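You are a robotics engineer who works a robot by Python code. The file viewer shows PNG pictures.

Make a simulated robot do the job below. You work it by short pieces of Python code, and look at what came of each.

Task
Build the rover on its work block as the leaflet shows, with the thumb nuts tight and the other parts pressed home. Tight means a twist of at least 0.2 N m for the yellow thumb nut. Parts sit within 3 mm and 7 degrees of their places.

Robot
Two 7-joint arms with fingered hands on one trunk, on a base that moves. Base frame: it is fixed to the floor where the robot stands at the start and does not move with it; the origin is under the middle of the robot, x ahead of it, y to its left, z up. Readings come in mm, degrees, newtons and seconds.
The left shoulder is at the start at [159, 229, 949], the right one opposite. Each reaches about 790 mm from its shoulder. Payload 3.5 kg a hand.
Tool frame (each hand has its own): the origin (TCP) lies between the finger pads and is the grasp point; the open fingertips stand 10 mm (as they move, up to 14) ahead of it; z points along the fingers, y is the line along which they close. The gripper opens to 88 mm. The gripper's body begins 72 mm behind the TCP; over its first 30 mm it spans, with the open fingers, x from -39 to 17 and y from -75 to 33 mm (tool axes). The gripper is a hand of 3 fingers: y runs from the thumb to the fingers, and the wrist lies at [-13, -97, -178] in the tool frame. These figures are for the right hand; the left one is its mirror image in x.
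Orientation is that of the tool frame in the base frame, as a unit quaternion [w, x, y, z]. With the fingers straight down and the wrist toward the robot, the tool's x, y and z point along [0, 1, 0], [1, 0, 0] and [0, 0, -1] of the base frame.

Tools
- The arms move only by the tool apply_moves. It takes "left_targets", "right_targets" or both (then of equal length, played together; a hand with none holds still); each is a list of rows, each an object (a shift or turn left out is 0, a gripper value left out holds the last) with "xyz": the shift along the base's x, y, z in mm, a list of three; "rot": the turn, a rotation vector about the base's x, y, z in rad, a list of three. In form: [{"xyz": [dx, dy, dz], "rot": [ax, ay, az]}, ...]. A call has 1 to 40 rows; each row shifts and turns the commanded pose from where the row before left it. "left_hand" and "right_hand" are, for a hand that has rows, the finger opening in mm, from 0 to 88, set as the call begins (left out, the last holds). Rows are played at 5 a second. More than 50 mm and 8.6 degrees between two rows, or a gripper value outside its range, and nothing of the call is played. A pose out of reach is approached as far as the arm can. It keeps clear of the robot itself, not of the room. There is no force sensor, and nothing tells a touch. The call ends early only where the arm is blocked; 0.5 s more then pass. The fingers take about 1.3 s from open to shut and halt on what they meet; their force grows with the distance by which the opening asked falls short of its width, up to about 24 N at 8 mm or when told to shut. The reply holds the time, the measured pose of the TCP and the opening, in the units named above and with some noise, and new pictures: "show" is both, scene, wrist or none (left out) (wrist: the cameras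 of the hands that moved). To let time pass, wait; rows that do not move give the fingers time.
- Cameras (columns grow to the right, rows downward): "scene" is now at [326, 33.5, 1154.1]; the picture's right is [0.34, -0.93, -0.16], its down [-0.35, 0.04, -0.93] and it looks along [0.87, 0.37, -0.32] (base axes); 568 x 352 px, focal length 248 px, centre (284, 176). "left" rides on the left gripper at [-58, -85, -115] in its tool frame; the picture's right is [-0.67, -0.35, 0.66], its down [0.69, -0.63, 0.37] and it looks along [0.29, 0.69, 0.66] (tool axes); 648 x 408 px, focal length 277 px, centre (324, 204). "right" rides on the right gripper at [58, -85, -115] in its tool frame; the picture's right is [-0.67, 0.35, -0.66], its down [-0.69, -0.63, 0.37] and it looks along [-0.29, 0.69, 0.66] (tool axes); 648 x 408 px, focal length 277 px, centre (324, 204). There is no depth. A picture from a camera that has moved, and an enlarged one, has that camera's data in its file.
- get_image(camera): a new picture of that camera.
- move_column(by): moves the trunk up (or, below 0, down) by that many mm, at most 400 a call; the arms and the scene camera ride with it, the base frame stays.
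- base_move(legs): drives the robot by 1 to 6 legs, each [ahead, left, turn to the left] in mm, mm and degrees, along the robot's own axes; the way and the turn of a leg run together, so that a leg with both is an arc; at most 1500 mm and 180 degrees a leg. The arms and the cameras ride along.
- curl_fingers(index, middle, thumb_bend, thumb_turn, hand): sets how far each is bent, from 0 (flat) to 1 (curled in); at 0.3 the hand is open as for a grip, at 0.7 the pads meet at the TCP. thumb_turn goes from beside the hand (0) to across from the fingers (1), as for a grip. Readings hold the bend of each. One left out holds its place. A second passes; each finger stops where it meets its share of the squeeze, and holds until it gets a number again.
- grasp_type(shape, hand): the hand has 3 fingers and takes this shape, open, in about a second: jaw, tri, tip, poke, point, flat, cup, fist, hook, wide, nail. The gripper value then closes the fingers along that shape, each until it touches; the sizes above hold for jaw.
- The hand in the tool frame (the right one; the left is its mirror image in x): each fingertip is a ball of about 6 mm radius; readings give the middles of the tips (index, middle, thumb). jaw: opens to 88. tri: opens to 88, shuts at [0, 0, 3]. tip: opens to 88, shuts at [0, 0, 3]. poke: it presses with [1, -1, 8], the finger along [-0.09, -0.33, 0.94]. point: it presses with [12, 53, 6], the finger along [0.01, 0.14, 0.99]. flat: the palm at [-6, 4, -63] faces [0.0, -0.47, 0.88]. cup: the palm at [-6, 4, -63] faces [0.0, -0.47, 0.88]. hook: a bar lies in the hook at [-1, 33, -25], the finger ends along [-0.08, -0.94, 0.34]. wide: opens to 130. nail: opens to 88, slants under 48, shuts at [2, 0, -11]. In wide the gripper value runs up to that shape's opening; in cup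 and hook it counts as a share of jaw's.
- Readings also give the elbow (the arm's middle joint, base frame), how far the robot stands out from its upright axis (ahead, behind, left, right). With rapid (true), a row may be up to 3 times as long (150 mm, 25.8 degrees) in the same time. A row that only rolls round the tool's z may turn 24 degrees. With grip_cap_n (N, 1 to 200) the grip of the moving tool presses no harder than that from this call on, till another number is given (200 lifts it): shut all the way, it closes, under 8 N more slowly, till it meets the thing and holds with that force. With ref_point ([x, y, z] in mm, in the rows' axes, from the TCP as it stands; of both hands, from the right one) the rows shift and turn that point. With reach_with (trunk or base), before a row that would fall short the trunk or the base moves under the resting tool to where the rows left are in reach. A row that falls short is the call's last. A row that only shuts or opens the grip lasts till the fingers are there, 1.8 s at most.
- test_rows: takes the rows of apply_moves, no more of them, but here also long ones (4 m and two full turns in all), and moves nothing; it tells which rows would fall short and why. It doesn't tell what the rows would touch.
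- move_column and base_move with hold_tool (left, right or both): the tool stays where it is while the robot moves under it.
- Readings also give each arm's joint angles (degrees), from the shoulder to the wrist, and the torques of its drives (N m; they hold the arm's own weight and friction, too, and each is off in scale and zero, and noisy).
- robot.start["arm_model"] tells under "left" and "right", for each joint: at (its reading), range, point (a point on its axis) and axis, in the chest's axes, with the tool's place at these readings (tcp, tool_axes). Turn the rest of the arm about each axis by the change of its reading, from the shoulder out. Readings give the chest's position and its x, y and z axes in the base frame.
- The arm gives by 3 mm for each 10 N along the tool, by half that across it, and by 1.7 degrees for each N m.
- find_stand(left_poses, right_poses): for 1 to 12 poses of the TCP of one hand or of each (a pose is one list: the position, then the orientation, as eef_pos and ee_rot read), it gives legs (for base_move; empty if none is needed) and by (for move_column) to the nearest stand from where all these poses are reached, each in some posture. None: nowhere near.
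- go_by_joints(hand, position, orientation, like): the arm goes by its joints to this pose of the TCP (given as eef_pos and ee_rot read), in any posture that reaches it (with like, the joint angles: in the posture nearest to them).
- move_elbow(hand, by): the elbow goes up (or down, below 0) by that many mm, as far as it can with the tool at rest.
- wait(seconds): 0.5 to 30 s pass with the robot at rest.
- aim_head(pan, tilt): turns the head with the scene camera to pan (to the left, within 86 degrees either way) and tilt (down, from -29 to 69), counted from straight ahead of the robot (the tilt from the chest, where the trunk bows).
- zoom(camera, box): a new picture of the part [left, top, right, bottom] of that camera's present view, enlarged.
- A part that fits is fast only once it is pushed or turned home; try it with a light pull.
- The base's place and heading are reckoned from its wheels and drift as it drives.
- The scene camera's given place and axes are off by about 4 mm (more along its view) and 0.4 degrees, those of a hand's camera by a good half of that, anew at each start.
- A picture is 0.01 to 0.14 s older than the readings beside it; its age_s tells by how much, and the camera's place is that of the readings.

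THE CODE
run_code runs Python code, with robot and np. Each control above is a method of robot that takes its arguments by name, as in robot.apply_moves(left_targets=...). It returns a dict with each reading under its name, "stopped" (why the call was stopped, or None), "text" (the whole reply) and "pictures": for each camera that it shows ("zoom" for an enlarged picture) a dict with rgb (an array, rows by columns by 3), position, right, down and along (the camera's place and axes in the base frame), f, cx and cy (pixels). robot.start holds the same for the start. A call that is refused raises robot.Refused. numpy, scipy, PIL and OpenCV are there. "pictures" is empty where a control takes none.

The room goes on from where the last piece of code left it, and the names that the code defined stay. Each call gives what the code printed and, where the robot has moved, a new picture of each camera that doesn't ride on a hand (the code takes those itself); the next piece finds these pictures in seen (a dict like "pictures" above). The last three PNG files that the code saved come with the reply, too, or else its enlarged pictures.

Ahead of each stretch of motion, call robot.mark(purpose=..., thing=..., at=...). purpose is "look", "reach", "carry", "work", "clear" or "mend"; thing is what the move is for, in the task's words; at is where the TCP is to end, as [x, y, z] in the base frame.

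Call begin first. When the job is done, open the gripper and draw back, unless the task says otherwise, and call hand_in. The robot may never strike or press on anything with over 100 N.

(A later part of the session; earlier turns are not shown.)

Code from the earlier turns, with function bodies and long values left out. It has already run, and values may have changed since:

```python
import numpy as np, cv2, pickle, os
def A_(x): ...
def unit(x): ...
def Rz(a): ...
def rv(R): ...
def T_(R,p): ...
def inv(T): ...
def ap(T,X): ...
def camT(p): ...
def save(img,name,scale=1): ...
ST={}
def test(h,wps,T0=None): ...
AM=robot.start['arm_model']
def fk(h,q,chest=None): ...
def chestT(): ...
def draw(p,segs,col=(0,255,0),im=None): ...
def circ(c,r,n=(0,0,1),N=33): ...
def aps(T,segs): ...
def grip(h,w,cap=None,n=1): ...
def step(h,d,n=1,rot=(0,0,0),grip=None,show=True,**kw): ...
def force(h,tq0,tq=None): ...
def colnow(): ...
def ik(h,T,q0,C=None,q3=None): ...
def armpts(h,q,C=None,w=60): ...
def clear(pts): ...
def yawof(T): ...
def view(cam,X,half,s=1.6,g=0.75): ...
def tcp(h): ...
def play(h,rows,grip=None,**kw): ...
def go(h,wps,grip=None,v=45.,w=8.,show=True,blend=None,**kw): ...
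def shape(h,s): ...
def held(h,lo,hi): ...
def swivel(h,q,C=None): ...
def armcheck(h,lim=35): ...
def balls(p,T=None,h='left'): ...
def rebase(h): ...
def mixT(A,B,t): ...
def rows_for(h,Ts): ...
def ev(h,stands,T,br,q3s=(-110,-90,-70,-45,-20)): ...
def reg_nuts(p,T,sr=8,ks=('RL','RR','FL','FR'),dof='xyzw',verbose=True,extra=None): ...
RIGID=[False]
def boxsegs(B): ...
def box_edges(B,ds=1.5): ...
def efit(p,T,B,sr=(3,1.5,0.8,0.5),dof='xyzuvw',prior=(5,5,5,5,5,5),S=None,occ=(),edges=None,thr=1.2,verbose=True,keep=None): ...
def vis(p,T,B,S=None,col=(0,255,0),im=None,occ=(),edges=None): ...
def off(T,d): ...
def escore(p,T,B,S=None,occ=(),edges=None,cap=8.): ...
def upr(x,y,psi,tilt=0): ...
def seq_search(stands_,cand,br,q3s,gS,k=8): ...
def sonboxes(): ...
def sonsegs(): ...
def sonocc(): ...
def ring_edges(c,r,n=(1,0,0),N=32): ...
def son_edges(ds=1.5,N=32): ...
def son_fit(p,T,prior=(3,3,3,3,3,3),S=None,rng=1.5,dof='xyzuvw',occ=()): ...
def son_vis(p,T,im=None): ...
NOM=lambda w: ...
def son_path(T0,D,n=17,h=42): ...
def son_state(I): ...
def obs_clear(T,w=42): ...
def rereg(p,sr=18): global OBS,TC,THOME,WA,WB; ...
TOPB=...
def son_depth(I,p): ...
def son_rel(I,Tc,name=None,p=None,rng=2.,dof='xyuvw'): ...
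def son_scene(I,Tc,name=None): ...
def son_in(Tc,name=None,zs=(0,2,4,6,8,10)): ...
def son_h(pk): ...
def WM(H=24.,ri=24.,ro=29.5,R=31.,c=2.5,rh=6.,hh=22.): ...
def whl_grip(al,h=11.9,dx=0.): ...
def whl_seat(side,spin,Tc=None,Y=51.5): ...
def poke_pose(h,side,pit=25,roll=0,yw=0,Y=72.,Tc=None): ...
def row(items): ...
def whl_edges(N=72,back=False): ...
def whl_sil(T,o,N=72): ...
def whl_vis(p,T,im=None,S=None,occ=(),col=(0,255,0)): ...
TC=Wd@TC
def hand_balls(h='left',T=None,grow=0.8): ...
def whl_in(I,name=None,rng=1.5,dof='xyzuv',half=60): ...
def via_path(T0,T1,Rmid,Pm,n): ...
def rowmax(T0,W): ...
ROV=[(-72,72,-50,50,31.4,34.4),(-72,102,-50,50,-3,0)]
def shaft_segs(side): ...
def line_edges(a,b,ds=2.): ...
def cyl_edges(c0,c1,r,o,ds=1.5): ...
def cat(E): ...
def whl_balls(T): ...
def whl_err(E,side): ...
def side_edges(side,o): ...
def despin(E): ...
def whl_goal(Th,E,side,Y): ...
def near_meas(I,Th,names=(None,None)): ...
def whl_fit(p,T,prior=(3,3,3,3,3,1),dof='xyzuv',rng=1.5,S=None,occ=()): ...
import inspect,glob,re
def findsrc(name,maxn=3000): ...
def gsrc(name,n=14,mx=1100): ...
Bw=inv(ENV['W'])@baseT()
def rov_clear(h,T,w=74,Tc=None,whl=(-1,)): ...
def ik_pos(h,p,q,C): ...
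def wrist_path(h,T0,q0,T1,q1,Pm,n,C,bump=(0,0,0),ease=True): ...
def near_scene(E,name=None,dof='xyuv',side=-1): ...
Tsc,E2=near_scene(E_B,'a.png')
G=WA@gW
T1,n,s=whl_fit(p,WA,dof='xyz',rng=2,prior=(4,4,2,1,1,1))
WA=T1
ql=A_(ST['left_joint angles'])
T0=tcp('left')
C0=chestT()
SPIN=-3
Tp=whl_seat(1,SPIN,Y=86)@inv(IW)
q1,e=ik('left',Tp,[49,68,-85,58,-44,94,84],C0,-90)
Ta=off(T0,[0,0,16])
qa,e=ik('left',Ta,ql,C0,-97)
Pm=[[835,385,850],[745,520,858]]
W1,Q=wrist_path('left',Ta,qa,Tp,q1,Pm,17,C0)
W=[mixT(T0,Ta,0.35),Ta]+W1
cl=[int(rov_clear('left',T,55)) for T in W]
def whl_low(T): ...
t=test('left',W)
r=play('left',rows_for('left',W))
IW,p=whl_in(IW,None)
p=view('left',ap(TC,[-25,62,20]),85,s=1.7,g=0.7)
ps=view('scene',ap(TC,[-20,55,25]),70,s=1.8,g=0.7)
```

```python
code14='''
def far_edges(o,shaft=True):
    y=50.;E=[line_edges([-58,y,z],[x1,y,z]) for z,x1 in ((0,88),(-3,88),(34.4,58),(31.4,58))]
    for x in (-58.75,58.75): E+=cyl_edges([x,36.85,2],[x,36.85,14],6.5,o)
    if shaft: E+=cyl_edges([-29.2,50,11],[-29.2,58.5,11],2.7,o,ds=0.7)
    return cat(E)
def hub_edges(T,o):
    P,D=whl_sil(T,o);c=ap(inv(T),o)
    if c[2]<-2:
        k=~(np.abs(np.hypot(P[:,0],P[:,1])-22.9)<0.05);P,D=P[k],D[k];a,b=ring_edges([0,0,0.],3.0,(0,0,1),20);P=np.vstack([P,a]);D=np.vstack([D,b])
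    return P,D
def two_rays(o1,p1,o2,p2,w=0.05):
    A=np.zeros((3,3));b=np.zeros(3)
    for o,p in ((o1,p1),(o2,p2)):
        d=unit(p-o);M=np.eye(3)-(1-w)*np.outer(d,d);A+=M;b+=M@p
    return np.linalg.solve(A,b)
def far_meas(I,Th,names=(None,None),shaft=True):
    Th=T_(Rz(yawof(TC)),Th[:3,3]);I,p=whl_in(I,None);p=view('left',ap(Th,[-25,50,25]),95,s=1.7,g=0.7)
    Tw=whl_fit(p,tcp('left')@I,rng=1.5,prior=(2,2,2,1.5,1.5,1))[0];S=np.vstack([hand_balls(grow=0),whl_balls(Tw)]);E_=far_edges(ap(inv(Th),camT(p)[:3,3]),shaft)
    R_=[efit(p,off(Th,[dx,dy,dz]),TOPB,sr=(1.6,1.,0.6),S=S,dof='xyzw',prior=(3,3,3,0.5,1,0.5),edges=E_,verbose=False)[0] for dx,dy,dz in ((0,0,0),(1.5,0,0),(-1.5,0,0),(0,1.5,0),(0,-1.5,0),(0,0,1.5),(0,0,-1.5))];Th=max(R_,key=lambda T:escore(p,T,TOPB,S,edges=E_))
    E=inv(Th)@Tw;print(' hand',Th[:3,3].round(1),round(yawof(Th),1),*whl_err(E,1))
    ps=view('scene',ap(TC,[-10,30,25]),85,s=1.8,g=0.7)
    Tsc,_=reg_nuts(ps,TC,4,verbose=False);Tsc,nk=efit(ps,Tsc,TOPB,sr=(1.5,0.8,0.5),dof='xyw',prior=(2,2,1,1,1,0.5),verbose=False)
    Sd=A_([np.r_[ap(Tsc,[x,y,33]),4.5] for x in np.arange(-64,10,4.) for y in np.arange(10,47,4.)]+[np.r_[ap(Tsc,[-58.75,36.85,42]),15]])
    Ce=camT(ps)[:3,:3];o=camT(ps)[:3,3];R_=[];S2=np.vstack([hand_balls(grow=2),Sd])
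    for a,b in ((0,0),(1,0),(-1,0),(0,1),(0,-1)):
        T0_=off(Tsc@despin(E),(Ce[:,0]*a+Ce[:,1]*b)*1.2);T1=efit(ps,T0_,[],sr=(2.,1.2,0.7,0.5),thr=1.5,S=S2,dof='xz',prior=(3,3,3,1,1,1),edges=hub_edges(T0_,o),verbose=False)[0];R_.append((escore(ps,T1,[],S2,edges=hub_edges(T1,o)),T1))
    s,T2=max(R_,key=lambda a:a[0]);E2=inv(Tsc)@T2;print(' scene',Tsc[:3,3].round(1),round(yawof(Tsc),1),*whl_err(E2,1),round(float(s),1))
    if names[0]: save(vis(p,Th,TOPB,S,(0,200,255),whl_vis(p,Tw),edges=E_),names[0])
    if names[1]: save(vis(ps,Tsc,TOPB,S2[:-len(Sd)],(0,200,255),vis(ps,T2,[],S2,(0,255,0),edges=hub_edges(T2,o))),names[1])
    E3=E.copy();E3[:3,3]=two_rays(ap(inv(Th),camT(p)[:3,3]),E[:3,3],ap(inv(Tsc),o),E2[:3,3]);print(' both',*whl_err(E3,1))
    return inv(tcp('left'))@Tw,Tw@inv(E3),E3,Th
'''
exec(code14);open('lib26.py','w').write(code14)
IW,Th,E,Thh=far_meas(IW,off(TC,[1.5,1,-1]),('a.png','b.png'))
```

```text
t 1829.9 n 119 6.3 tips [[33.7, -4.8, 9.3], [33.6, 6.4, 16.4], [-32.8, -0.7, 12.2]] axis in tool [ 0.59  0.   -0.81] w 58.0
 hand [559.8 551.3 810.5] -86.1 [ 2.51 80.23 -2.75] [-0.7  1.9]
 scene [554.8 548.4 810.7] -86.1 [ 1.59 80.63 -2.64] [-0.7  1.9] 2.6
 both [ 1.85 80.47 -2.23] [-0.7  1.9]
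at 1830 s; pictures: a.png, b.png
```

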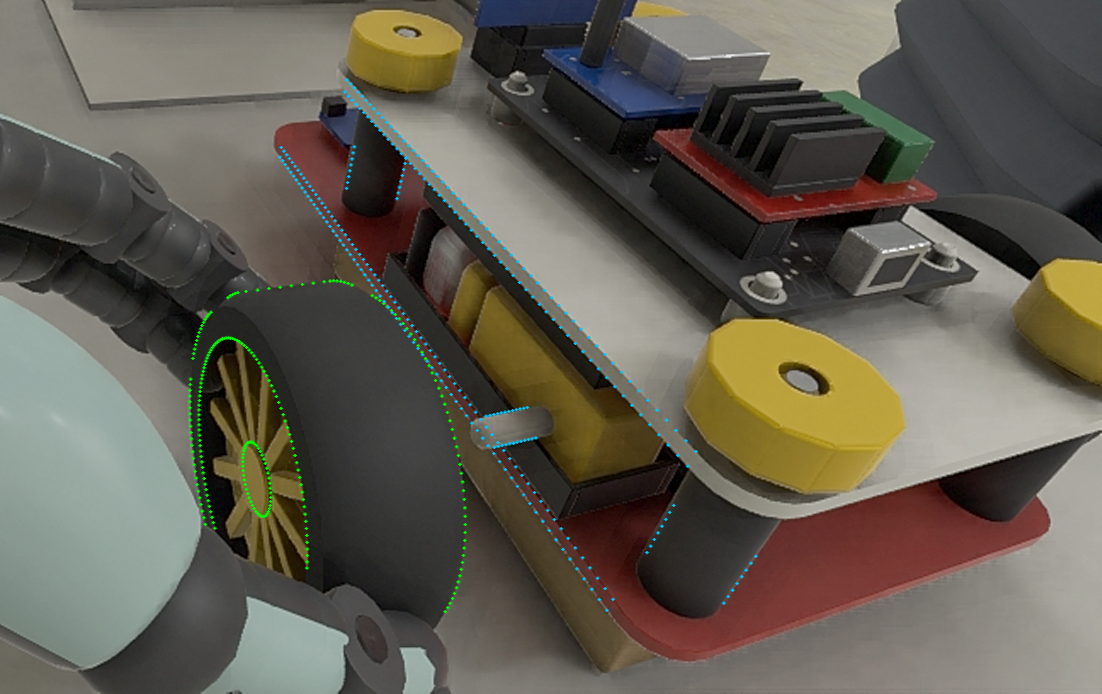

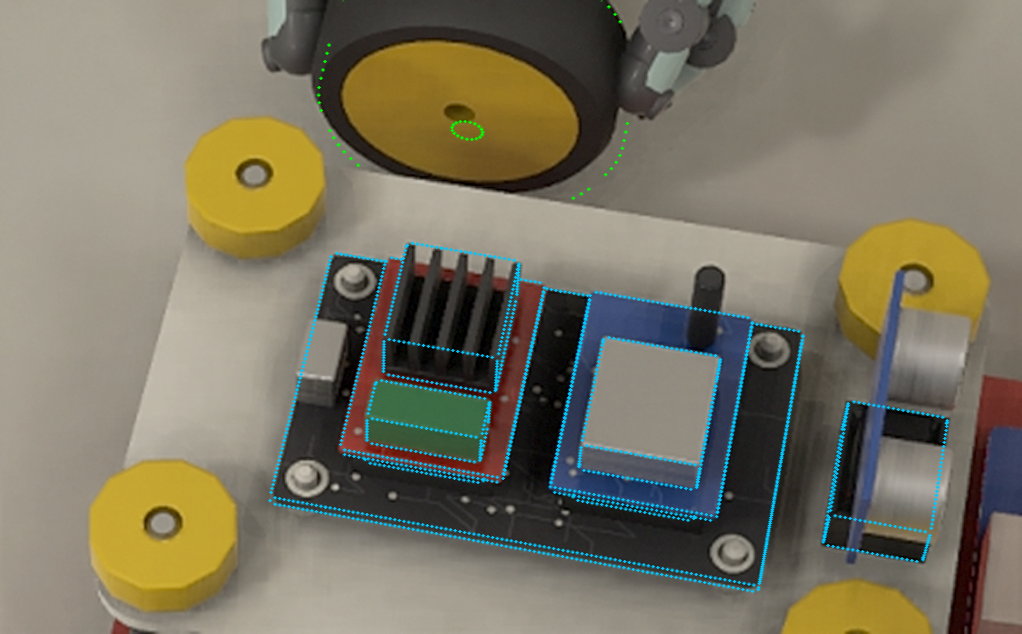

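```python
print(gsrc('efit',mx=2200));print(gsrc('box_edges',mx=900));print(TOPB)
```

```text
lib25.py: def efit(p,T,B,sr=(3,1.5,0.8,0.5),dof='xyzuvw',prior=(5,5,5,5,5,5),S=None,occ=(),edges=None,thr=1.2,verbose=True,keep=None):
    """edge fit of a model of boxes; occ: [(T,boxes)] that may hide it"""
    ps=p if isinstance(p,list) else [p];P,D=box_edges(B) if edges is None else edges
    if keep is not None: k=keep(P,D);P,D=P[k],D[k]
    idx=['xyzuvw'.index(c) for c in dof];T0=T.copy();x=np.zeros(len(idx));Ss=S if isinstance(S,list) else [S]*len(ps)
    ims=[cv2.GaussianBlur(q['rgb'].astype('float32'),(0,0),1.2) for q in ps]
    def pose(x): d=np.zeros(6);d[idx]=x;return T0@dT(d)
    for r in sr:
        T=pose(x);obs=[]
        for q,im,S_ in zip(ps,ims,Ss):
            o=camT(q)[:3,3];X=ap(T,P);v=~hidden(ap(inv(T),o),P,B)&~hid_balls(o,X,S_)
            for To,Bo in occ: v&=~hidden(ap(inv(To),o),ap(inv(To),X),Bo)
            uv=proj(q,X);H,W=im.shape[:2];v&=(uv[:,0]>8)&(uv[:,0]<W-8)&(uv[:,1]>8)&(uv[:,1]<H-8)
            if v.sum()<3: continue
            uv=uv[v];t=proj(q,ap(T,P[v]+D[v]*0.5))-uv;t/=np.linalg.norm(t,axis=1)[:,None];n=np.c_[-t[:,1],t[:,0]]
            k=q['f']/np.linalg.norm(X[v].mean(0)-o);R_=max(r*k,2.);s=np.arange(-R_-1,R_+1.01,0.5);val=0
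            for j in (-3,0,3):
                G=(uv[:,None]-0.5+s[None,:,None]*n[:,None]+j*t[:,None]).astype('float32');val=val+cv2.remap(im,G[...,0],G[...,1],cv2.INTER_LINEAR,borderMode=cv2.BORDER_REPLICATE)/3
            g=np.linalg.norm(val[:,4:]-val[:,:-4],axis=2)/2;s2=s[2:-2];gw=np.minimum(g,6+0.25*g)*(1-0.6*(s2/R_)**2);b=gw.argmax(1);gm=g[np.arange(len(g)),b];ok=(gm>thr)&(b>0)&(b<len(s2)-1)
            obs.append((q,P[v][ok],(uv+s2[b][:,None]*n)[ok],n[ok],k))
        def res(x):
            T=pose(x);return np.r_[np.concatenate([((proj(q,ap(T,Pm))-m)*n).sum(1)/k/0.2 for q,Pm,m,n,k in obs]),x/A_(prior)[idx]]
        s_=least_squares(res,x,loss='cauchy',f_scale=max(r/0.2/3,1.),max_nfev=30);x=s_.x
    e=res(x)[:-len(idx)]*0.2;T=pose(x);sd=np.sqrt(np.diag(np.linalg.pinv(s_.jac.T@s_.jac)))
    if verbose: print(' efit n',len(e),'good',(np.abs(e)<0.25).sum(),'d',x.round(2),'sd',sd.round(2))
    return T,int((np.abs(e)<0.25).sum())
lib25.py: def box_edges(B,ds=1.5):
    P=[];D=[]
    for b in B:
        lo=A_(b[0::2]);hi=A_(b[1::2])
        for k in range(3):
            i,j=[a for a in range(3) if a!=k];n=int((hi[k]-lo[k]-1.2)/ds)
            if n<1: continue
            for u in (lo[i],hi[i]):
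                for v in (lo[j],hi[j]):
                    for s in np.linspace(lo[k]+0.9,hi[k]-0.9,n):
                        p_=np.zeros(3);p_[i]=u;p_[j]=v;p_[k]=s;P.append(p_);D.append(np.eye(3)[k])
    return A_(P),A_(D)
[(-42.55, 41.45, -25.900000000000002, 25.7, 39.699999999999996, 41.9), (-31.55, -3.5500000000000007, -20.1, 19.9, 50.699999999999996, 52.3), (-27.25, -7.850000000000001, -17.950000000000003, -10.25, 52.3, 60.5), (-27.85, -7.25, 11.8, 16.099999999999998, 42.8, 50.699999999999996), (-27.85, -7.25, -16.3, -12.0, 42.8, 50.699999999999996), (-27.25, -7.850000000000001, -3.9, 16.099999999999998, 52.3, 63.65), (4.5, 32.5, -20.1, 19.9, 50.699999999999996, 52.3), (8.6, 28.4, -15.799999999999999, 5.95, 52.3, 60.4), (8.2, 28.8, 11.8, 16.099999999999998, 42.8, 50.699999999999996), (8.2, 28.8, -16.3, -12.0, 42.8, 50.699999999999996), (50.9, 67.7, -11.5, 11.5, 34.4, 44.7)]
at 1830 s; pictures: none, as the robot has not moved
```

```python
code14='''
def far_edges(o,shaft=True):
    y=50.;E=[line_edges([-58,y,z],[x1,y,z]) for z,x1 in ((0,88),(-3,88),(34.4,58),(31.4,58))]
    for x in (-58.75,58.75): E+=cyl_edges([x,36.85,2],[x,36.85,12],6.5,o)
    if shaft: E+=cyl_edges([-29.2,50,11],[-29.2,58.5,11],2.7,o,ds=0.7)
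    return cat(E+[box_edges(TOPB[:-1])])
def hub_edges(T,o):
    P,D=whl_sil(T,o);c=ap(inv(T),o)
    if c[2]<-2:
        k=~(np.abs(np.hypot(P[:,0],P[:,1])-22.9)<0.05);P,D=P[k],D[k];a,b=ring_edges([0,0,0.],3.0,(0,0,1),20);P=np.vstack([P,a]);D=np.vstack([D,b])
    return P,D
def two_rays(o1,p1,o2,p2,w=0.02):
    A=np.zeros((3,3));b=np.zeros(3)
    for o,p in ((o1,p1),(o2,p2)):
        d=unit(p-o);M=np.eye(3)-(1-w)*np.outer(d,d);A+=M;b+=M@p
    return np.linalg.solve(A,b)
def far_meas(I,Th,names=(None,None),shaft=True,rng=3):
    Th=T_(Rz(yawof(TC)),Th[:3,3]);I,p=whl_in(I,None);p=view('left',ap(Th,[-25,40,25]),95,s=1.7,g=0.7)
    Tw=whl_fit(p,tcp('left')@I,rng=1.5,prior=(2,2,2,1.5,1.5,1))[0];S=np.vstack([hand_balls(grow=0),whl_balls(Tw)]);E_=far_edges(ap(inv(Th),camT(p)[:3,3]),shaft)
    R_=[efit(p,off(Th,[dx,dy,dz]),TOPB,sr=(1.6,1.,0.6),S=S,dof='xyzuvw',prior=(3,3,3,0.4,0.4,0.5),edges=E_,verbose=False)[0] for dx,dy,dz in ((0,0,0),(1.5,0,0),(-1.5,0,0),(0,1.5,0),(0,-1.5,0),(0,0,1.5),(0,0,-1.5))];Th=max(R_,key=lambda T:escore(p,T,TOPB,S,edges=E_))
    E=inv(Th)@Tw;print(' hand',Th[:3,3].round(1),round(yawof(Th),1),*whl_err(E,1))
    ps=view('scene',ap(TC,[-10,42,25]),90,s=1.8,g=0.7)
    Tsc,_=reg_nuts(ps,TC,4,verbose=False);Tsc,nk=efit(ps,Tsc,TOPB,sr=(1.5,0.8,0.5),dof='xyw',prior=(2,2,1,1,1,0.5),verbose=False)
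    Sd=A_([np.r_[ap(Tsc,[x,y,33]),4.5] for x in np.arange(-64,10,4.) for y in np.arange(10,47,4.)]+[np.r_[ap(Tsc,[-58.75,36.85,42]),15]])
    Ce=camT(ps)[:3,:3];o=camT(ps)[:3,3];R_=[];S2=np.vstack([hand_balls(grow=2),Sd])
    for a in (-1,0,1):
      for b in (-1,0,1):
        T0_=off(Tsc@despin(E),(Ce[:,0]*a+Ce[:,1]*b)*rng);T1=efit(ps,T0_,[],sr=(2.,1.2,0.7,0.5),thr=1.5,S=S2,dof='xz',prior=(3,3,3,1,1,1),edges=hub_edges(T0_,o),verbose=False)[0];R_.append((escore(ps,T1,[],S2,edges=hub_edges(T1,o)),T1))
    s,T2=max(R_,key=lambda a:a[0]);E2=inv(Tsc)@T2;print(' scene',Tsc[:3,3].round(1),round(yawof(Tsc),1),*whl_err(E2,1),round(float(s),1))
    if names[0]: save(vis(p,Th,TOPB,S,(0,200,255),whl_vis(p,Tw),edges=E_),names[0])
    if names[1]: save(vis(ps,Tsc,TOPB,S2[:-len(Sd)],(0,200,255),vis(ps,T2,[],S2,(0,255,0),edges=hub_edges(T2,o))),names[1])
    E3=E.copy();E3[:3,3]=two_rays(ap(inv(Th),camT(p)[:3,3]),E[:3,3],ap(inv(Tsc),o),E2[:3,3]);print(' both',*whl_err(E3,1))
    return inv(tcp('left'))@Tw,Tw@inv(E3),E3,Th
'''
exec(code14);open('lib26.py','w').write(code14)
IW,Th,E,Thh=far_meas(IW,off(TC,[3,2,0]),('a.png','b.png'))
```

```text
t 1829.9 n 120 6.3 tips [[33.8, -4.7, 9.3], [33.6, 6.5, 16.4], [-32.7, -0.6, 12.1]] axis in tool [ 0.59  0.   -0.81] w 58.0
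 hand [558.9 549.8 809.2] -85.8 [ 1.59 81.54 -1.63] [-0.3  1.7]
 scene [554.9 548.4 810.6] -86.1 [-0.61 83.61 -1.57] [-0.3  1.7] 7.8
 both [-0.14 82.53  0.16] [-0.3  1.7]
at 1830 s; pictures: a.png, b.png
```

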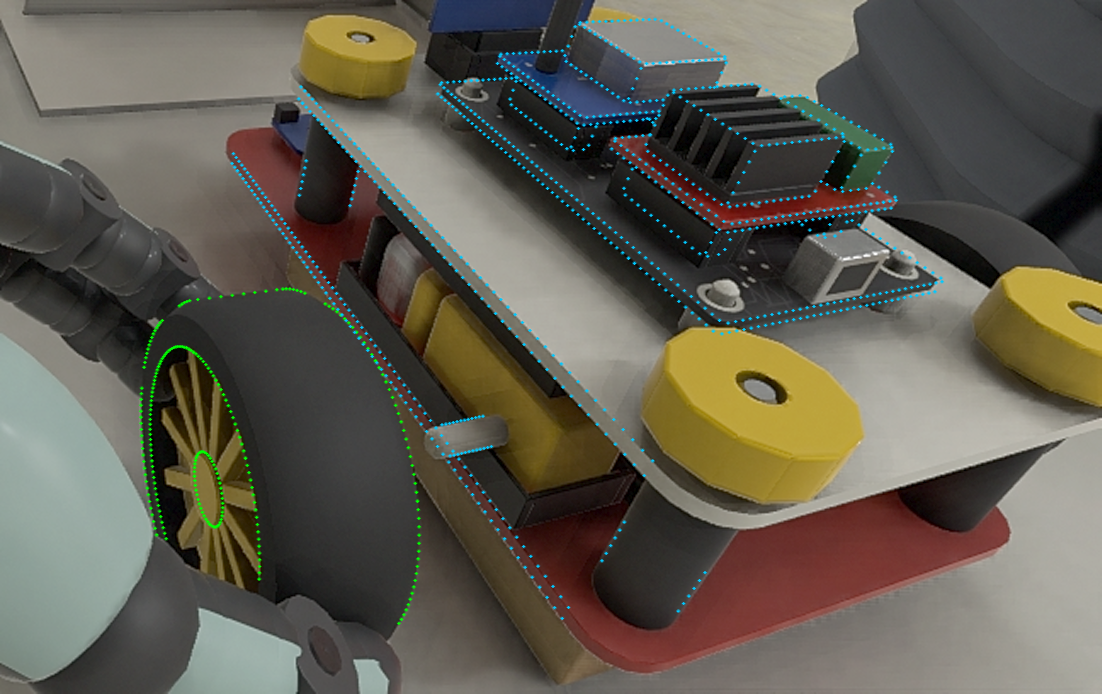

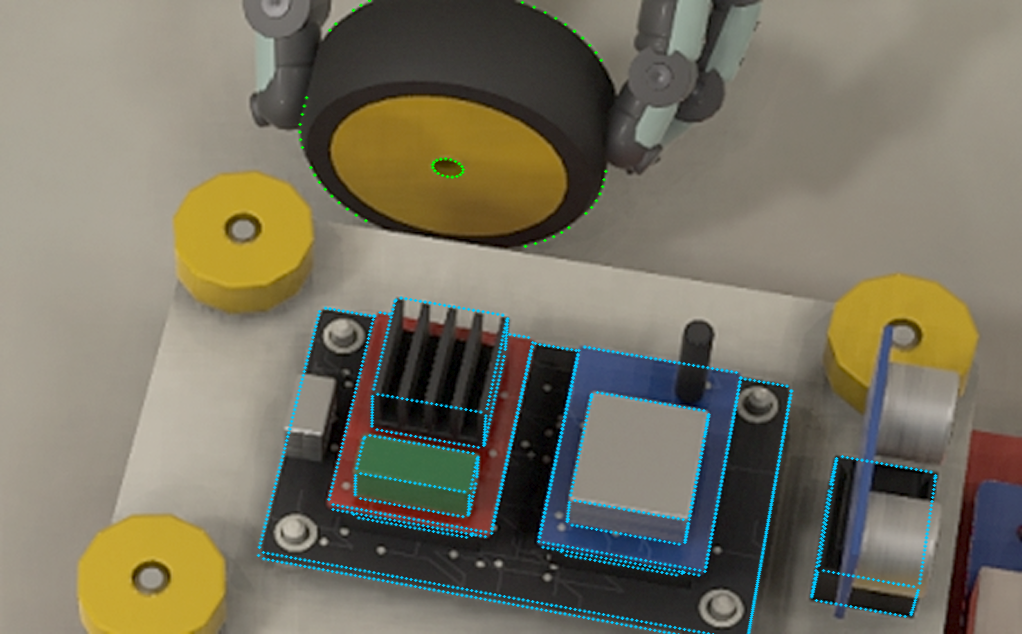

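```python
go('left',[whl_goal(Th,E,1,63.5)],v=9,w=3)
IW,Th,E,Thh=far_meas(IW,Thh,('a.png','b.png'),shaft=False,rng=2)
```

```text
left at [633.8 580.2 821.3] e [-0.9 -0.1  2.6] [ 0.  -0.2  0.2] w 58.0 q [  66.   66. -122.   61.  -17.   93.   68.] elb [ 603.  740. 1143.] t 1831.2
t 1831.2 n 119 6.5 tips [[33.7, -4.8, 9.3], [33.6, 6.4, 16.3], [-32.8, -0.6, 12.2]] axis in tool [ 0.59  0.   -0.81] w 58.0
 hand [559.2 549.9 808.5] -85.9 [ 1.47 62.14 -1.32] [-0.2 -0.1]
 scene [554.9 548.3 810.6] -86.1 [-0.64 65.21 -2.19] [-0.2 -0.1] 8.0
 both [-0.18 63.36  0.54] [-0.2 -0.1]
at 1831 s; pictures: scene, a.png, b.png
```

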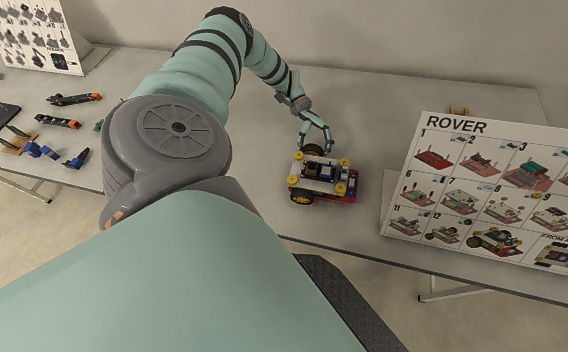

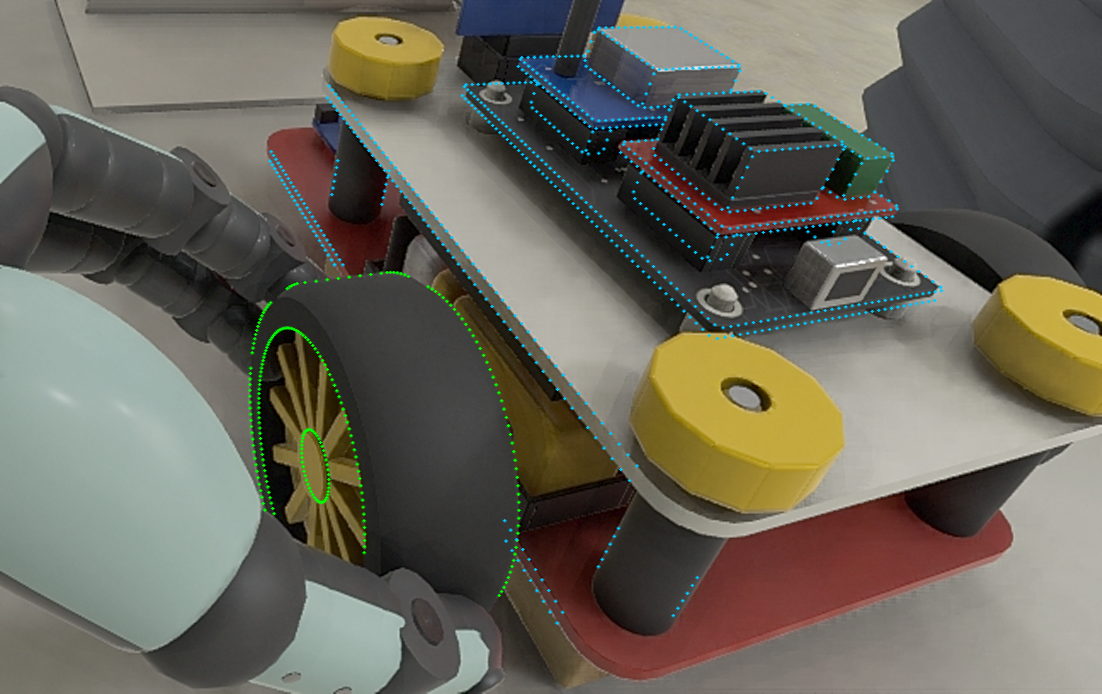

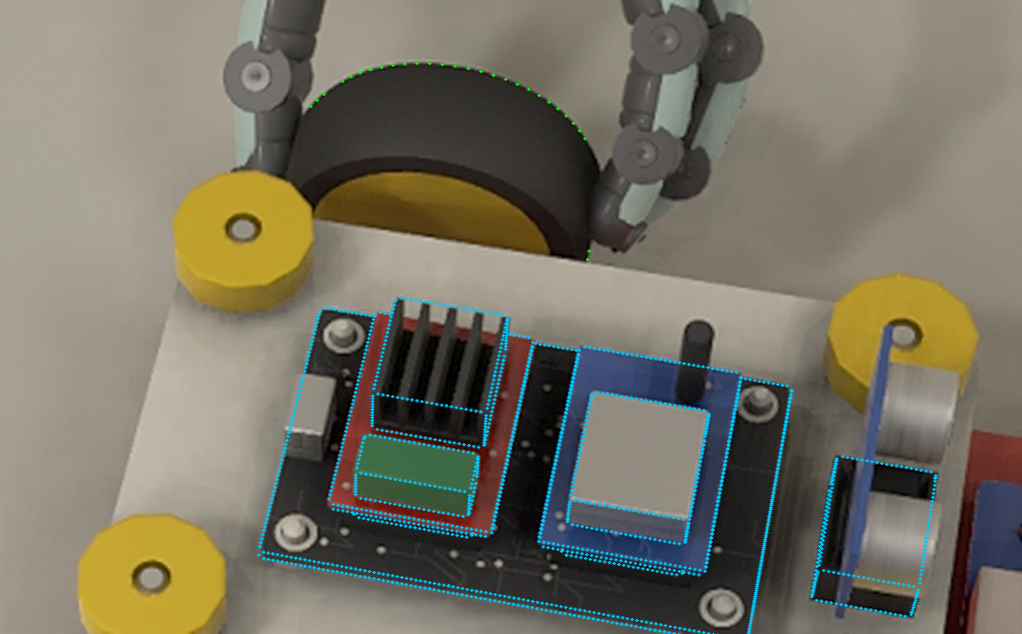

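```python
tq0=A_(ST['left_joint torques'])
robot.mark(purpose='work',thing='second wheel onto the left motor shaft',at=[float(a) for a in whl_goal(Th,E,1,51)[:3,3]])
step('left',TC[:3,:3]@A_([0.15,-6.0,-0.45]),3,show=False);print('F',(TC[:3,:3].T@force('left',tq0)).round(1))
IW,Th,E,Thh=far_meas(IW,Thh,('a.png','b.png'),shaft=False,rng=2)
```

```text
F [ 0.5 -0.   0.2]
t 1832.2 n 123 6.4 tips [[33.7, -4.4, 9.4], [33.6, 6.9, 16.3], [-32.8, -0.3, 12.5]] axis in tool [ 0.58 -0.   -0.82] w 56.5
 hand [558.9 550.  808.5] -86.0 [ 1.73 56.29 -1.46] [-0.4  0.6]
 scene [554.9 548.3 810.8] -86.1 [ 0.27 57.51 -0.3 ] [-0.4  0.6] 8.0
 both [ 0.41 57.26  0.09] [-0.4  0.6]
at 1832 s; pictures: scene, a.png, b.png
```

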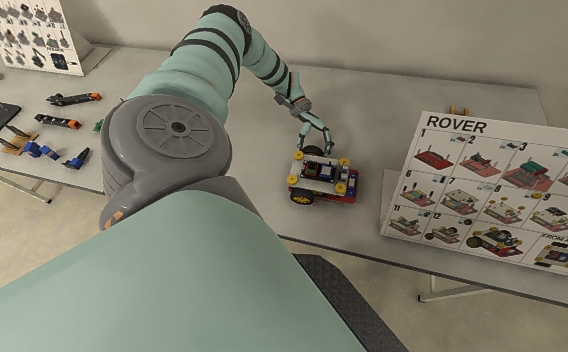

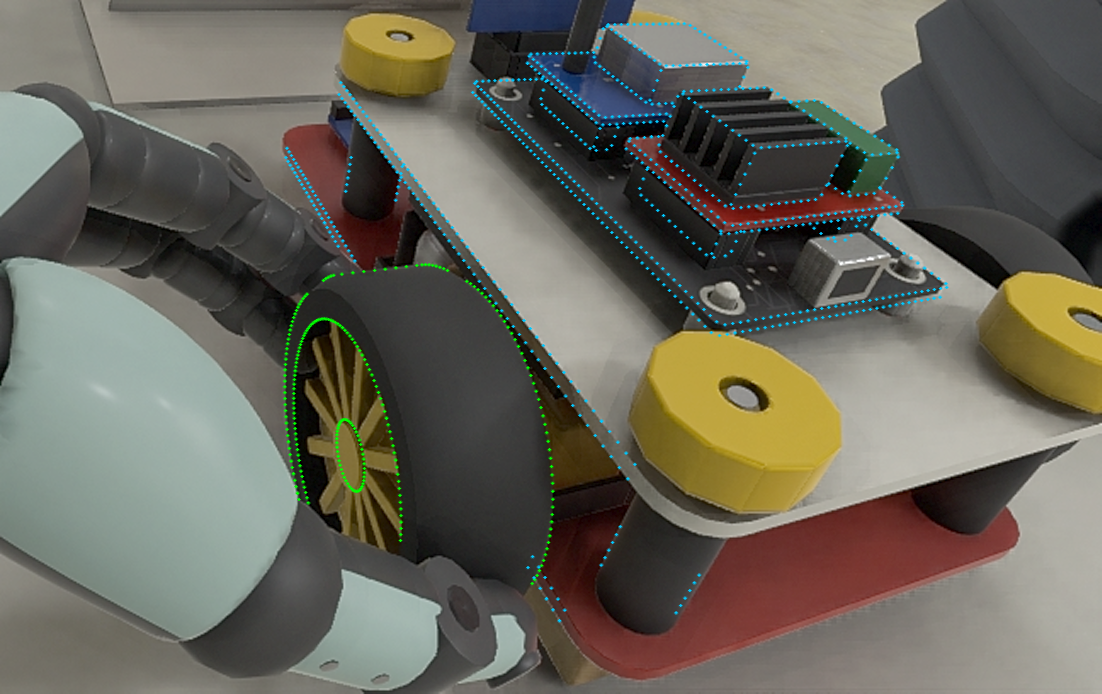

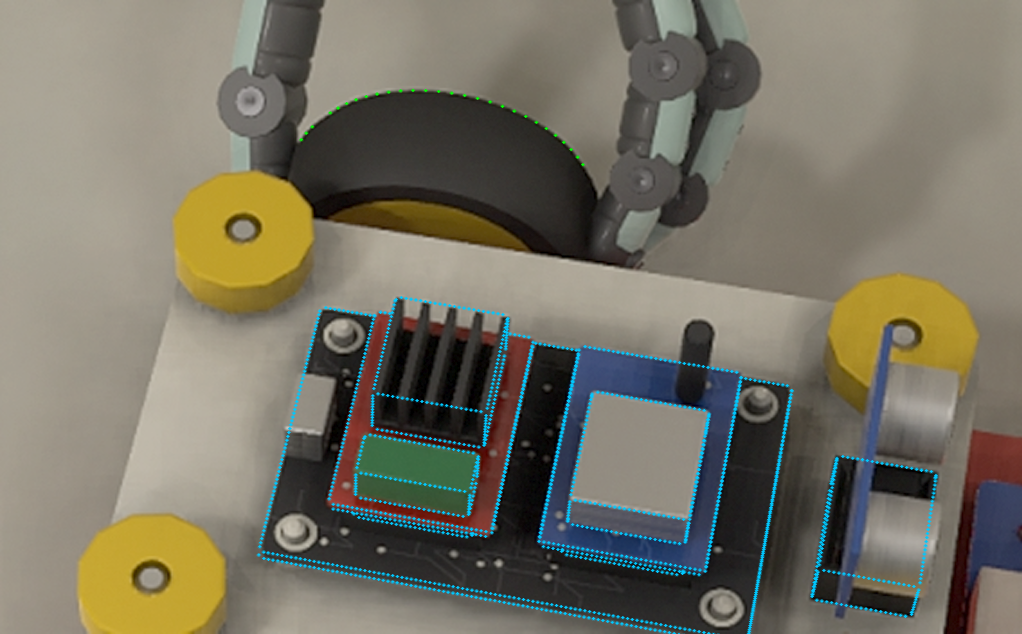

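```python
step('left',TC[:3,:3]@A_([-0.2,-6.3,0.0]),3,show=False);print('F',(TC[:3,:3].T@force('left',tq0)).round(1))
IW,Th,E,Thh=far_meas(IW,Thh,('a.png','b.png'),shaft=False,rng=2)
```

```text
F [ 0.7 -0.7 -0.4]
t 1833.2 n 118 6.5 tips [[33.6, -4.8, 9.4], [33.3, 7.2, 16.8], [-32.9, -0.7, 11.8]] axis in tool [ 0.59  0.01 -0.8 ] w 56.6
 hand [558.  549.8 808.3] -85.9 [ 1.75 51.06 -1.71] [ 0.2 -0.7]
 scene [554.9 548.4 810.7] -86.1 [ 0.03 52.46 -0.56] [ 0.2 -0.7] 8.0
 both [ 0.24 52.12  0.01] [ 0.2 -0.7]
at 1833 s; pictures: scene, a.png, b.png
```

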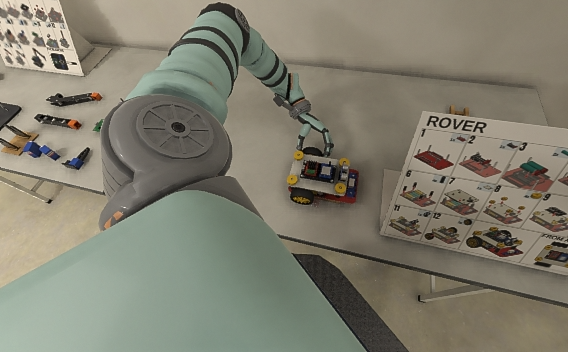

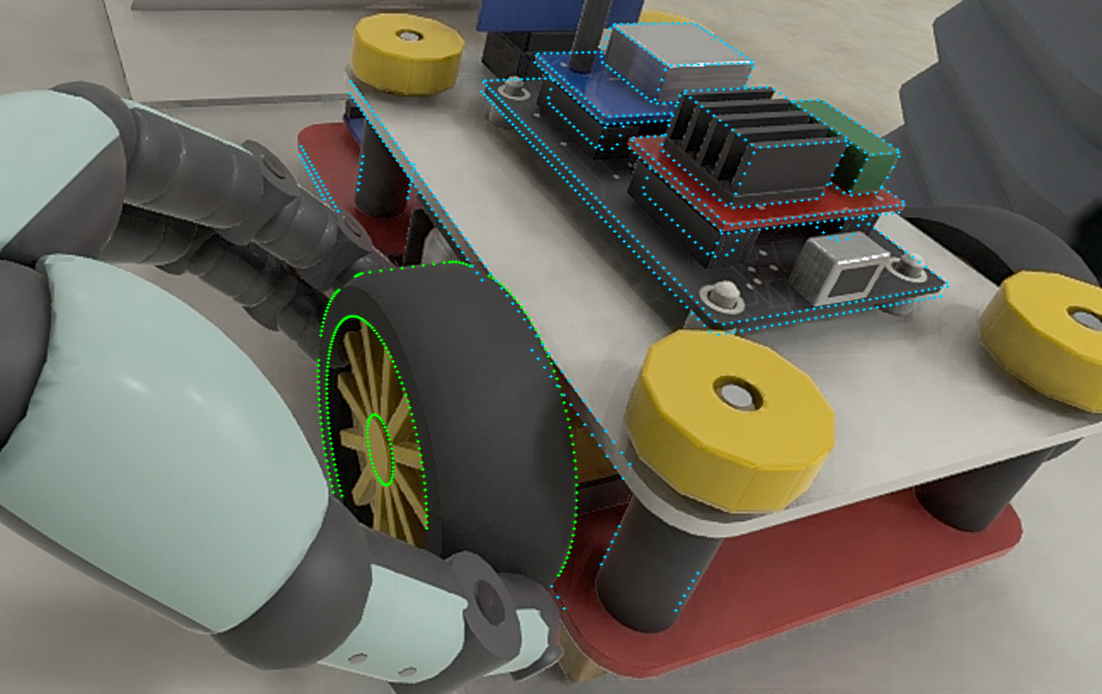

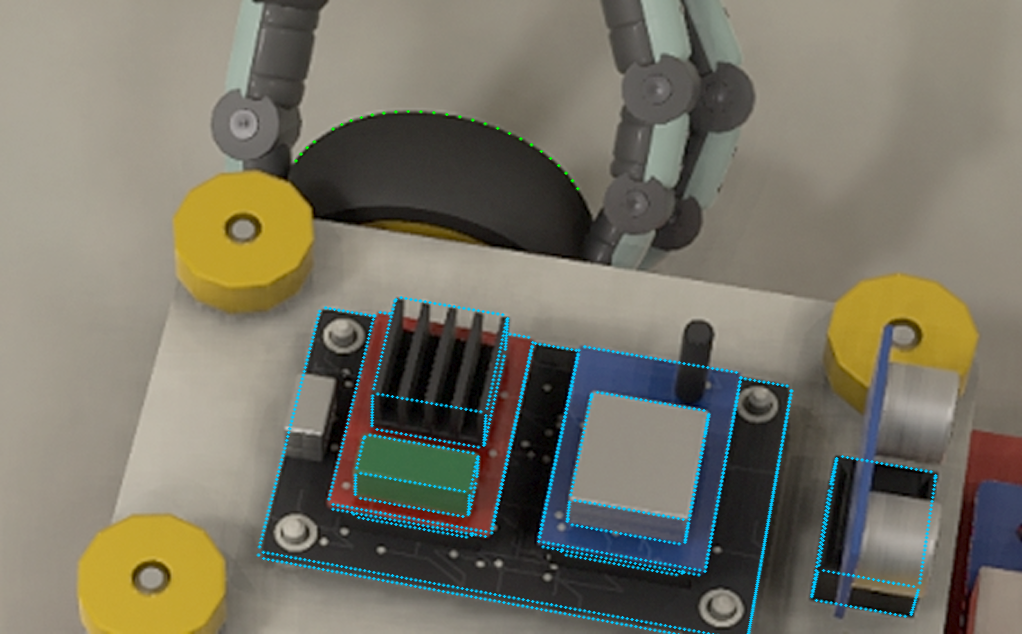

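```python
E_A=E.copy();C0=chestT();qr=A_(ST['right_joint angles']);Tr0=tcp('right');print(qr,Tr0.round(2),colnow(),ST['right_gripper_width'])
print(AM['right']['range'])
st=[(Bw[0,3],Bw[1,3],yawof(Bw),colnow())]
res=[]
for pt in (15,25,35):
  for ro in (20,35,50,65,80):
    for yw in (-10,0,10):
      T=poke_pose('right',-1,pit=pt,roll=ro,yw=yw);s,info=ev('right',st,T,-1,q3s=(-110,-90,-70,-45,-20));res.append((round(s[0]),pt,ro,yw,info[0]))
for r_ in sorted(res,key=lambda a:-a[0])[:8]: print(r_)
for r_ in res:
    if r_[3]==0 and r_[1]==25: print(r_)
print(gsrc('handpts',mx=900));print(gsrc('shape',mx=400));print(gsrc('byj',mx=600))
```

```text
[ 57.9  66.8 -25.8 132.4  64.  -90.8  85.9] [[   0.41    0.75    0.52  453.16]
 [   0.91   -0.34   -0.23   48.93]
 [   0.      0.57   -0.82 1184.99]
 [   0.      0.      0.      1.  ]] 224.0 25.7
[[-66.0, 170.0], [-23.0, 147.0], [-147.0, 147.0], [2.0, 144.0], [-164.0, 164.0], [-164.0, 164.0], [-172.0, 172.0]]
(28, 15, 80, 0, (28, 71, [42, 5, -90, 85, -81, -8, 25]))
(28, 25, 80, -10, (28, 72, [43, 5, -90, 86, -68, -7, 13]))
(28, 35, 65, -10, (28, 57, [53, 5, -90, 90, 44, -17, -88]))
(27, 15, 50, 10, (26, 64, [52, 4, -90, 93, 32, -31, -86]))
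(27, 15, 65, 0, (27, 74, [45, 4, -90, 91, 1, -21, -57]))
(27, 25, 65, -10, (27, 78, [47, 4, -90, 92, 8, -24, -56]))
(26, 15, 80, -10, (25, 98, [37, 3, -90, 87, -54, -20, -1]))
(26, 25, 50, 0, (25, 71, [56, 3, -90, 93, 38, -36, -80]))
(14, 25, 20, 0, (13, 120, [61, -9, -90, 90, 49, -76, -73]))
(20, 25, 35, 0, (20, 93, [59, -3, -90, 93, 43, -57, -76]))
(26, 25, 50, 0, (25, 71, [56, 3, -90, 93, 38, -36, -80]))
(26, 25, 65, 0, (28, 54, [52, 6, -90, 89, 42, -15, -92]))
(20, 25, 80, 0, (25, 47, [67, 2, -110, 82, -93, -27, 72]))
lib10.py: def handpts(h,T,w=60):
    s=1 if h=='right' else -1;o=w/2+6
    L=[((-13,-97,-178),44),((-13,-70,-135),42),((-11,-30,-95),30),((-11,5,-80),26),((-5,-50,-85),24),((58,-85,-115),22),((25,-85,-135),12),((0,-o-8,-40),12),((0,-o,0),7),((6,o+8,-40),10),((-14,o+8,-40),10),((-2,o,0),9)]
    return [(ap(T,[s*p[0],p[1],p[2]]),r) for p,r in L]
lib14.py: def shape(h,s):
    r=upd(robot.grasp_type(shape=s,hand=h));print(s,r[h+'_fingertips']);return r
lib16.py: def byj(h,T,q):
    r=upd(robot.go_by_joints(hand=h,position=[float(x) for x in T[:3,3]],orientation=q_of(T[:3,:3]),like=[float(x) for x in q]));CMD.pop(h,None)
    M=tcp(h);print(h,'at',M[:3,3].round(1),'e',(M[:3,3]-T[:3,3]).round(1),np.degrees(rv(M[:3,:3]@T[:3,:3].T)).round(1),'w',r[h+'_gripper_width'],'q',A_(r[h+'_joint angles']).round(0),'sw',round(swivel(h,A_(r[h+'_joint angles']))),'t',r['t'],r['stopped'] or '');return r
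at 1833 s; pictures: none, as the robot has not moved
```

```python
TC=T_(Rz(-86.05),[555.0,548.4,TC[2,3]])
RO=47;PT=25
Tpre=poke_pose('right',-1,pit=PT,roll=RO,Y=92.);Tk=poke_pose('right',-1,pit=PT,roll=RO)
q1,e=ik('right',Tpre,[57,1,-90,93,40,-43,-78],C0,-85);print(Tpre.round(2),q1.round(0),e)
for q3 in (-120,-100,-80,-60,-40,-20):
    q_=q1.copy()
    for a in np.linspace(-85,q3,6): q_,e=ik('right',Tk,q_,C0,a)
    F,P=fk('right',q_,C0);print(q3,q_.round(0),round(e,1),A_(clear(armpts('right',q_,C0,10)[0])).round(0),'elbow',P[3].round(0),'sw',round(swivel('right',q_)))
print('shoulder',P[1].round(0),'chest',C0[:3,3].round(0),'wrist',ap(Tk,[-13,-97,-178]).round(0),'cam',ap(Tk,[58,-85,-115]).round(0))
Pm=[[500,230,1175],[505,420,1080],[470,535,930]]
W,Q=wrist_path('right',Tr0,qr,Tpre,q1,Pm,26,C0)
print(rowmax(Tr0,W));print(Q[::3].round(0).astype(int).tolist())
print([int(clear(armpts('right',q_,C0,10)[0])[0]) for q_ in Q]);print([int(rov_clear('right',T,0)) for T in W])
t=test('right',W)
```

```text
[[  0.05  -0.47   0.88 453.63]
 [ -0.68   0.63   0.37 569.54]
 [ -0.73  -0.62  -0.29 823.11]
 [  0.     0.     0.     1.  ]] [ 44.   3. -85.  98.  39. -48. -88.] 0.0742780673187986
-120 [  97.  -10. -120.   93.   -7.  -33.   12.] 0.0 [ 77. 556.  29.] elbow [ 349.  252. 1149.] sw 31
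-100 [  68.    1. -100.   94.   27.  -34.  -56.] 0.0 [ 77. 556.  29.] elbow [ 293.  189. 1035.] sw -10
-80 [ 41.   1. -80.  94.  44. -49. -97.] 0.1 [ 77. 556.  29.] elbow [206. 210. 942.] sw -48
-60 [  13.  -10.  -60.   93.   46.  -68. -127.] 0.0 [ 77. 556.  29.] elbow [116. 310. 898.] sw -89
-40 [ -31.  -42.  -40.   90.   29.  -86. -173.] 5.1 [ 72. 555.  26.] elbow [ 85. 499. 992.] sw -154
-20 [ -29.  -53.  -20.   90.   26.  -97. -186.] 76.2 [ 37. 557.  -0.] elbow [ 131.  503. 1018.] sw -168
shoulder [  23.  278. 1190.] chest [ 138.  491. 1190.] wrist [361. 452. 944.] cam [414. 435. 866.]
(np.float64(29.3), np.float64(9.2))
[[59, 65, -27, 132, 63, -90, 82], [65, 58, -34, 135, 61, -85, 62], [70, 49, -41, 135, 58, -80, 41], [71, 39, -48, 134, 55, -74, 20], [70, 28, -56, 131, 51, -69, -1], [65, 19, -63, 126, 48, -64, -23], [57, 12, -70, 120, 45, -59, -44], [49, 8, -77, 111, 42, -54, -65], [45, 4, -84, 100, 39, -49, -85]]
[210, 204, 197, 190, 183, 176, 167, 158, 149, 138, 128, 117, 109, 107, 105, 108, 114, 123, 132, 141, 130, 120, 110, 100, 93, 90]
[470, 457, 442, 428, 415, 395, 373, 350, 327, 303, 280, 256, 233, 210, 188, 168, 148, 128, 110, 92, 71, 51, 28, 14, 14, 16]
every row is in reach
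right fingertips at the last pose, as now bent (base frame): [[448.0, 578.0, 807.0], [448.0, 588.0, 818.0], [467.0, 557.0, 835.0]]
at 1833 s; pictures: scene
```

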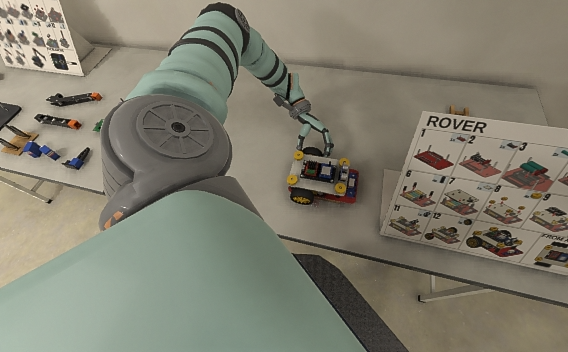

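```python
robot.mark(purpose='reach',thing='hub of the near wheel',at=[float(a) for a in Tk[:3,3]])
shape('right','poke');qr=A_(ST['right_joint angles']);Tr0=tcp('right');C0=chestT()
Pm=[[500,230,1175],[498,420,1080],[455,538,928]]
W,Q=wrist_path('right',Tr0,qr,Tpre,q1,Pm,29,C0);print(rowmax(Tr0,W),[int(rov_clear('right',T,0)) for T in W[-8:]]);assert rowmax(Tr0,W)[1]<8.55
t=test('right',W);assert 'every row' in t['text']
r=play('right',rows_for('right',W));print(r['stopped'],r['right_eef_pos'],W[-1][:3,3].round(1),A_(r['right_joint angles']).round(0),r['left_eef_pos'],r['left_gripper_width'],colnow());rebase('right');armcheck('right',25)
p=view('right',ap(TC,[-29,-68,14]),70,s=1.7,g=0.7);PR1=p
Tw,n,s=whl_fit(p,TC@E2,S=hand_balls('right'),dof='xyzuv',rng=3,prior=(5,5,5,2,2,1));print(n,s,*whl_err(inv(TC)@Tw,-1))
print('tips in wheel',ap(inv(Tw@inv(despin(E2))@T_(np.eye(3),[0,0,0]))@tcp('right'),A_(ST['right_fingertips'])).round(1))
save(draw(p,balls(p,'right') if 'h' in inspect.signature(balls).parameters else balls(p),(255,255,0),whl_vis(p,Tw)),'a.png')
ps=view('scene',ap(TC,[-20,-20,20]),130,s=1.6,g=0.7);save(ps,'b.png')
```

```text
poke [[0.8, 2.4, 2.8], [-7.9, -2.8, -35.1], [10.5, 0.7, -31.0]]
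(np.float64(26.3), np.float64(8.2)) [106, 88, 71, 50, 30, 18, 16, 16]
every row is in reach
right fingertips at the last pose, as now bent (base frame): [[456.0, 571.0, 821.0], [425.0, 559.0, 842.0], [427.0, 550.0, 824.0]]
None [455.9, 569.7, 823.2] [453.6 569.5 823.1] [  75.    0. -107.   98.   16.  -36.  -36.] [620.8, 578.1, 822.5] 55.0 224.0
 sw -1 clear [ 91. 566.  15.]
175 7.2 [ 2.05 50.74 -1.04] [-0.   4.8]
tips in wheel [[ -29.8  -94.9   12.3]
 [ -20.7 -131.5   35. ]
 [ -13.6 -127.1   23.5]]
Traceback (most recent call last):
  File "code754", line 10, in <module>
    save(draw(p,balls(p,'right') if 'h' in inspect.signature(balls).parameters else balls(p),(255,255,0),whl_vis(p,Tw)),'a.png')
                ~~~~~^^^^^^^^^^^
  File "code362", line 3, in balls
    return [circ(ap(T,t_),6,n=ap(T,t_)-camT(p)[:3,3]) for t_ in ST[h+'_fingertips']]
                 ~~^^^^^^
TypeError: string indices must be integers, not 'tuple'
at 1841 s; pictures: scene, 4838_zoom.png
```

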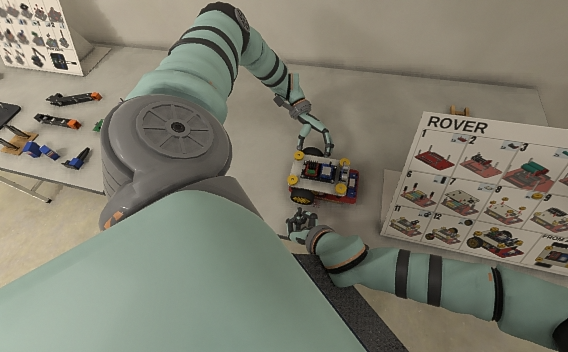

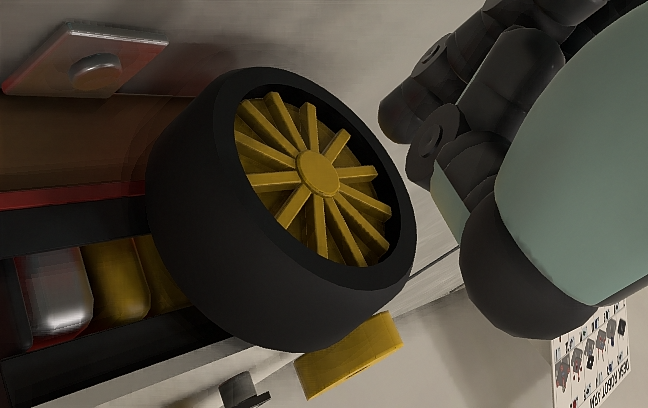

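```python
def rballs(p,h='right',k=(0,)):
    T=tcp(h);return [circ(ap(T,ST[h+'_fingertips'][i]),6,n=ap(T,ST[h+'_fingertips'][i])-camT(p)[:3,3]) for i in k]
def poke_meas(Tw,names=('a.png','b.png')):
    p=view('right',ap(Tw,[0,0,18]),62,s=1.7,g=0.7);T=tcp('right')
    S=A_([np.r_[ap(T,c),r] for c,r in (([0.8,2.4,2.8],7),([1,8,-15],9),([3,15,-35],11),([10.5,0.7,-31],9),([8,-15,-40],13),([5,-35,-55],20),([0,-45,-75],26))])
    Tw,n,s=whl_fit(p,Tw,S=S,dof='xyzuv',rng=2,prior=(4,4,4,3,3,1));tip=ap(T,ST['right_fingertips'][0])
    print('tip from the cap (X,Y,z)',(TC[:3,:3].T@(tip-ap(Tw,[0,0,20.3]))).round(1),'wheel',*whl_err(inv(TC)@Tw,-1),n,s)
    if names[0]: save(draw(p,rballs(p),(255,255,0),whl_vis(p,Tw)),names[0])
    Tsc,E2_=near_scene(E2,None)
    if names[1]:
        ps=view('scene',ap(TC,[-25,-60,15]),70,s=1.8,g=0.7);save(draw(ps,rballs(ps),(255,255,0),whl_vis(ps,Tsc@E2_)),names[1])
    return Tw,Tsc,E2_
TwB,Tsc,E2n=poke_meas(Tw)
```

```text
tip from the cap (X,Y,z) [ -1.7 -23.6   1.2] wheel [ 2.13 50.84 -1.  ] [0.  4.8] 174 7.0
 scene [554.9 548.2 810.7] -86.1 [ 0.22 50.83  0.01] [-0.4  4.9] 174 7.0
at 1841 s; pictures: a.png, b.png
```

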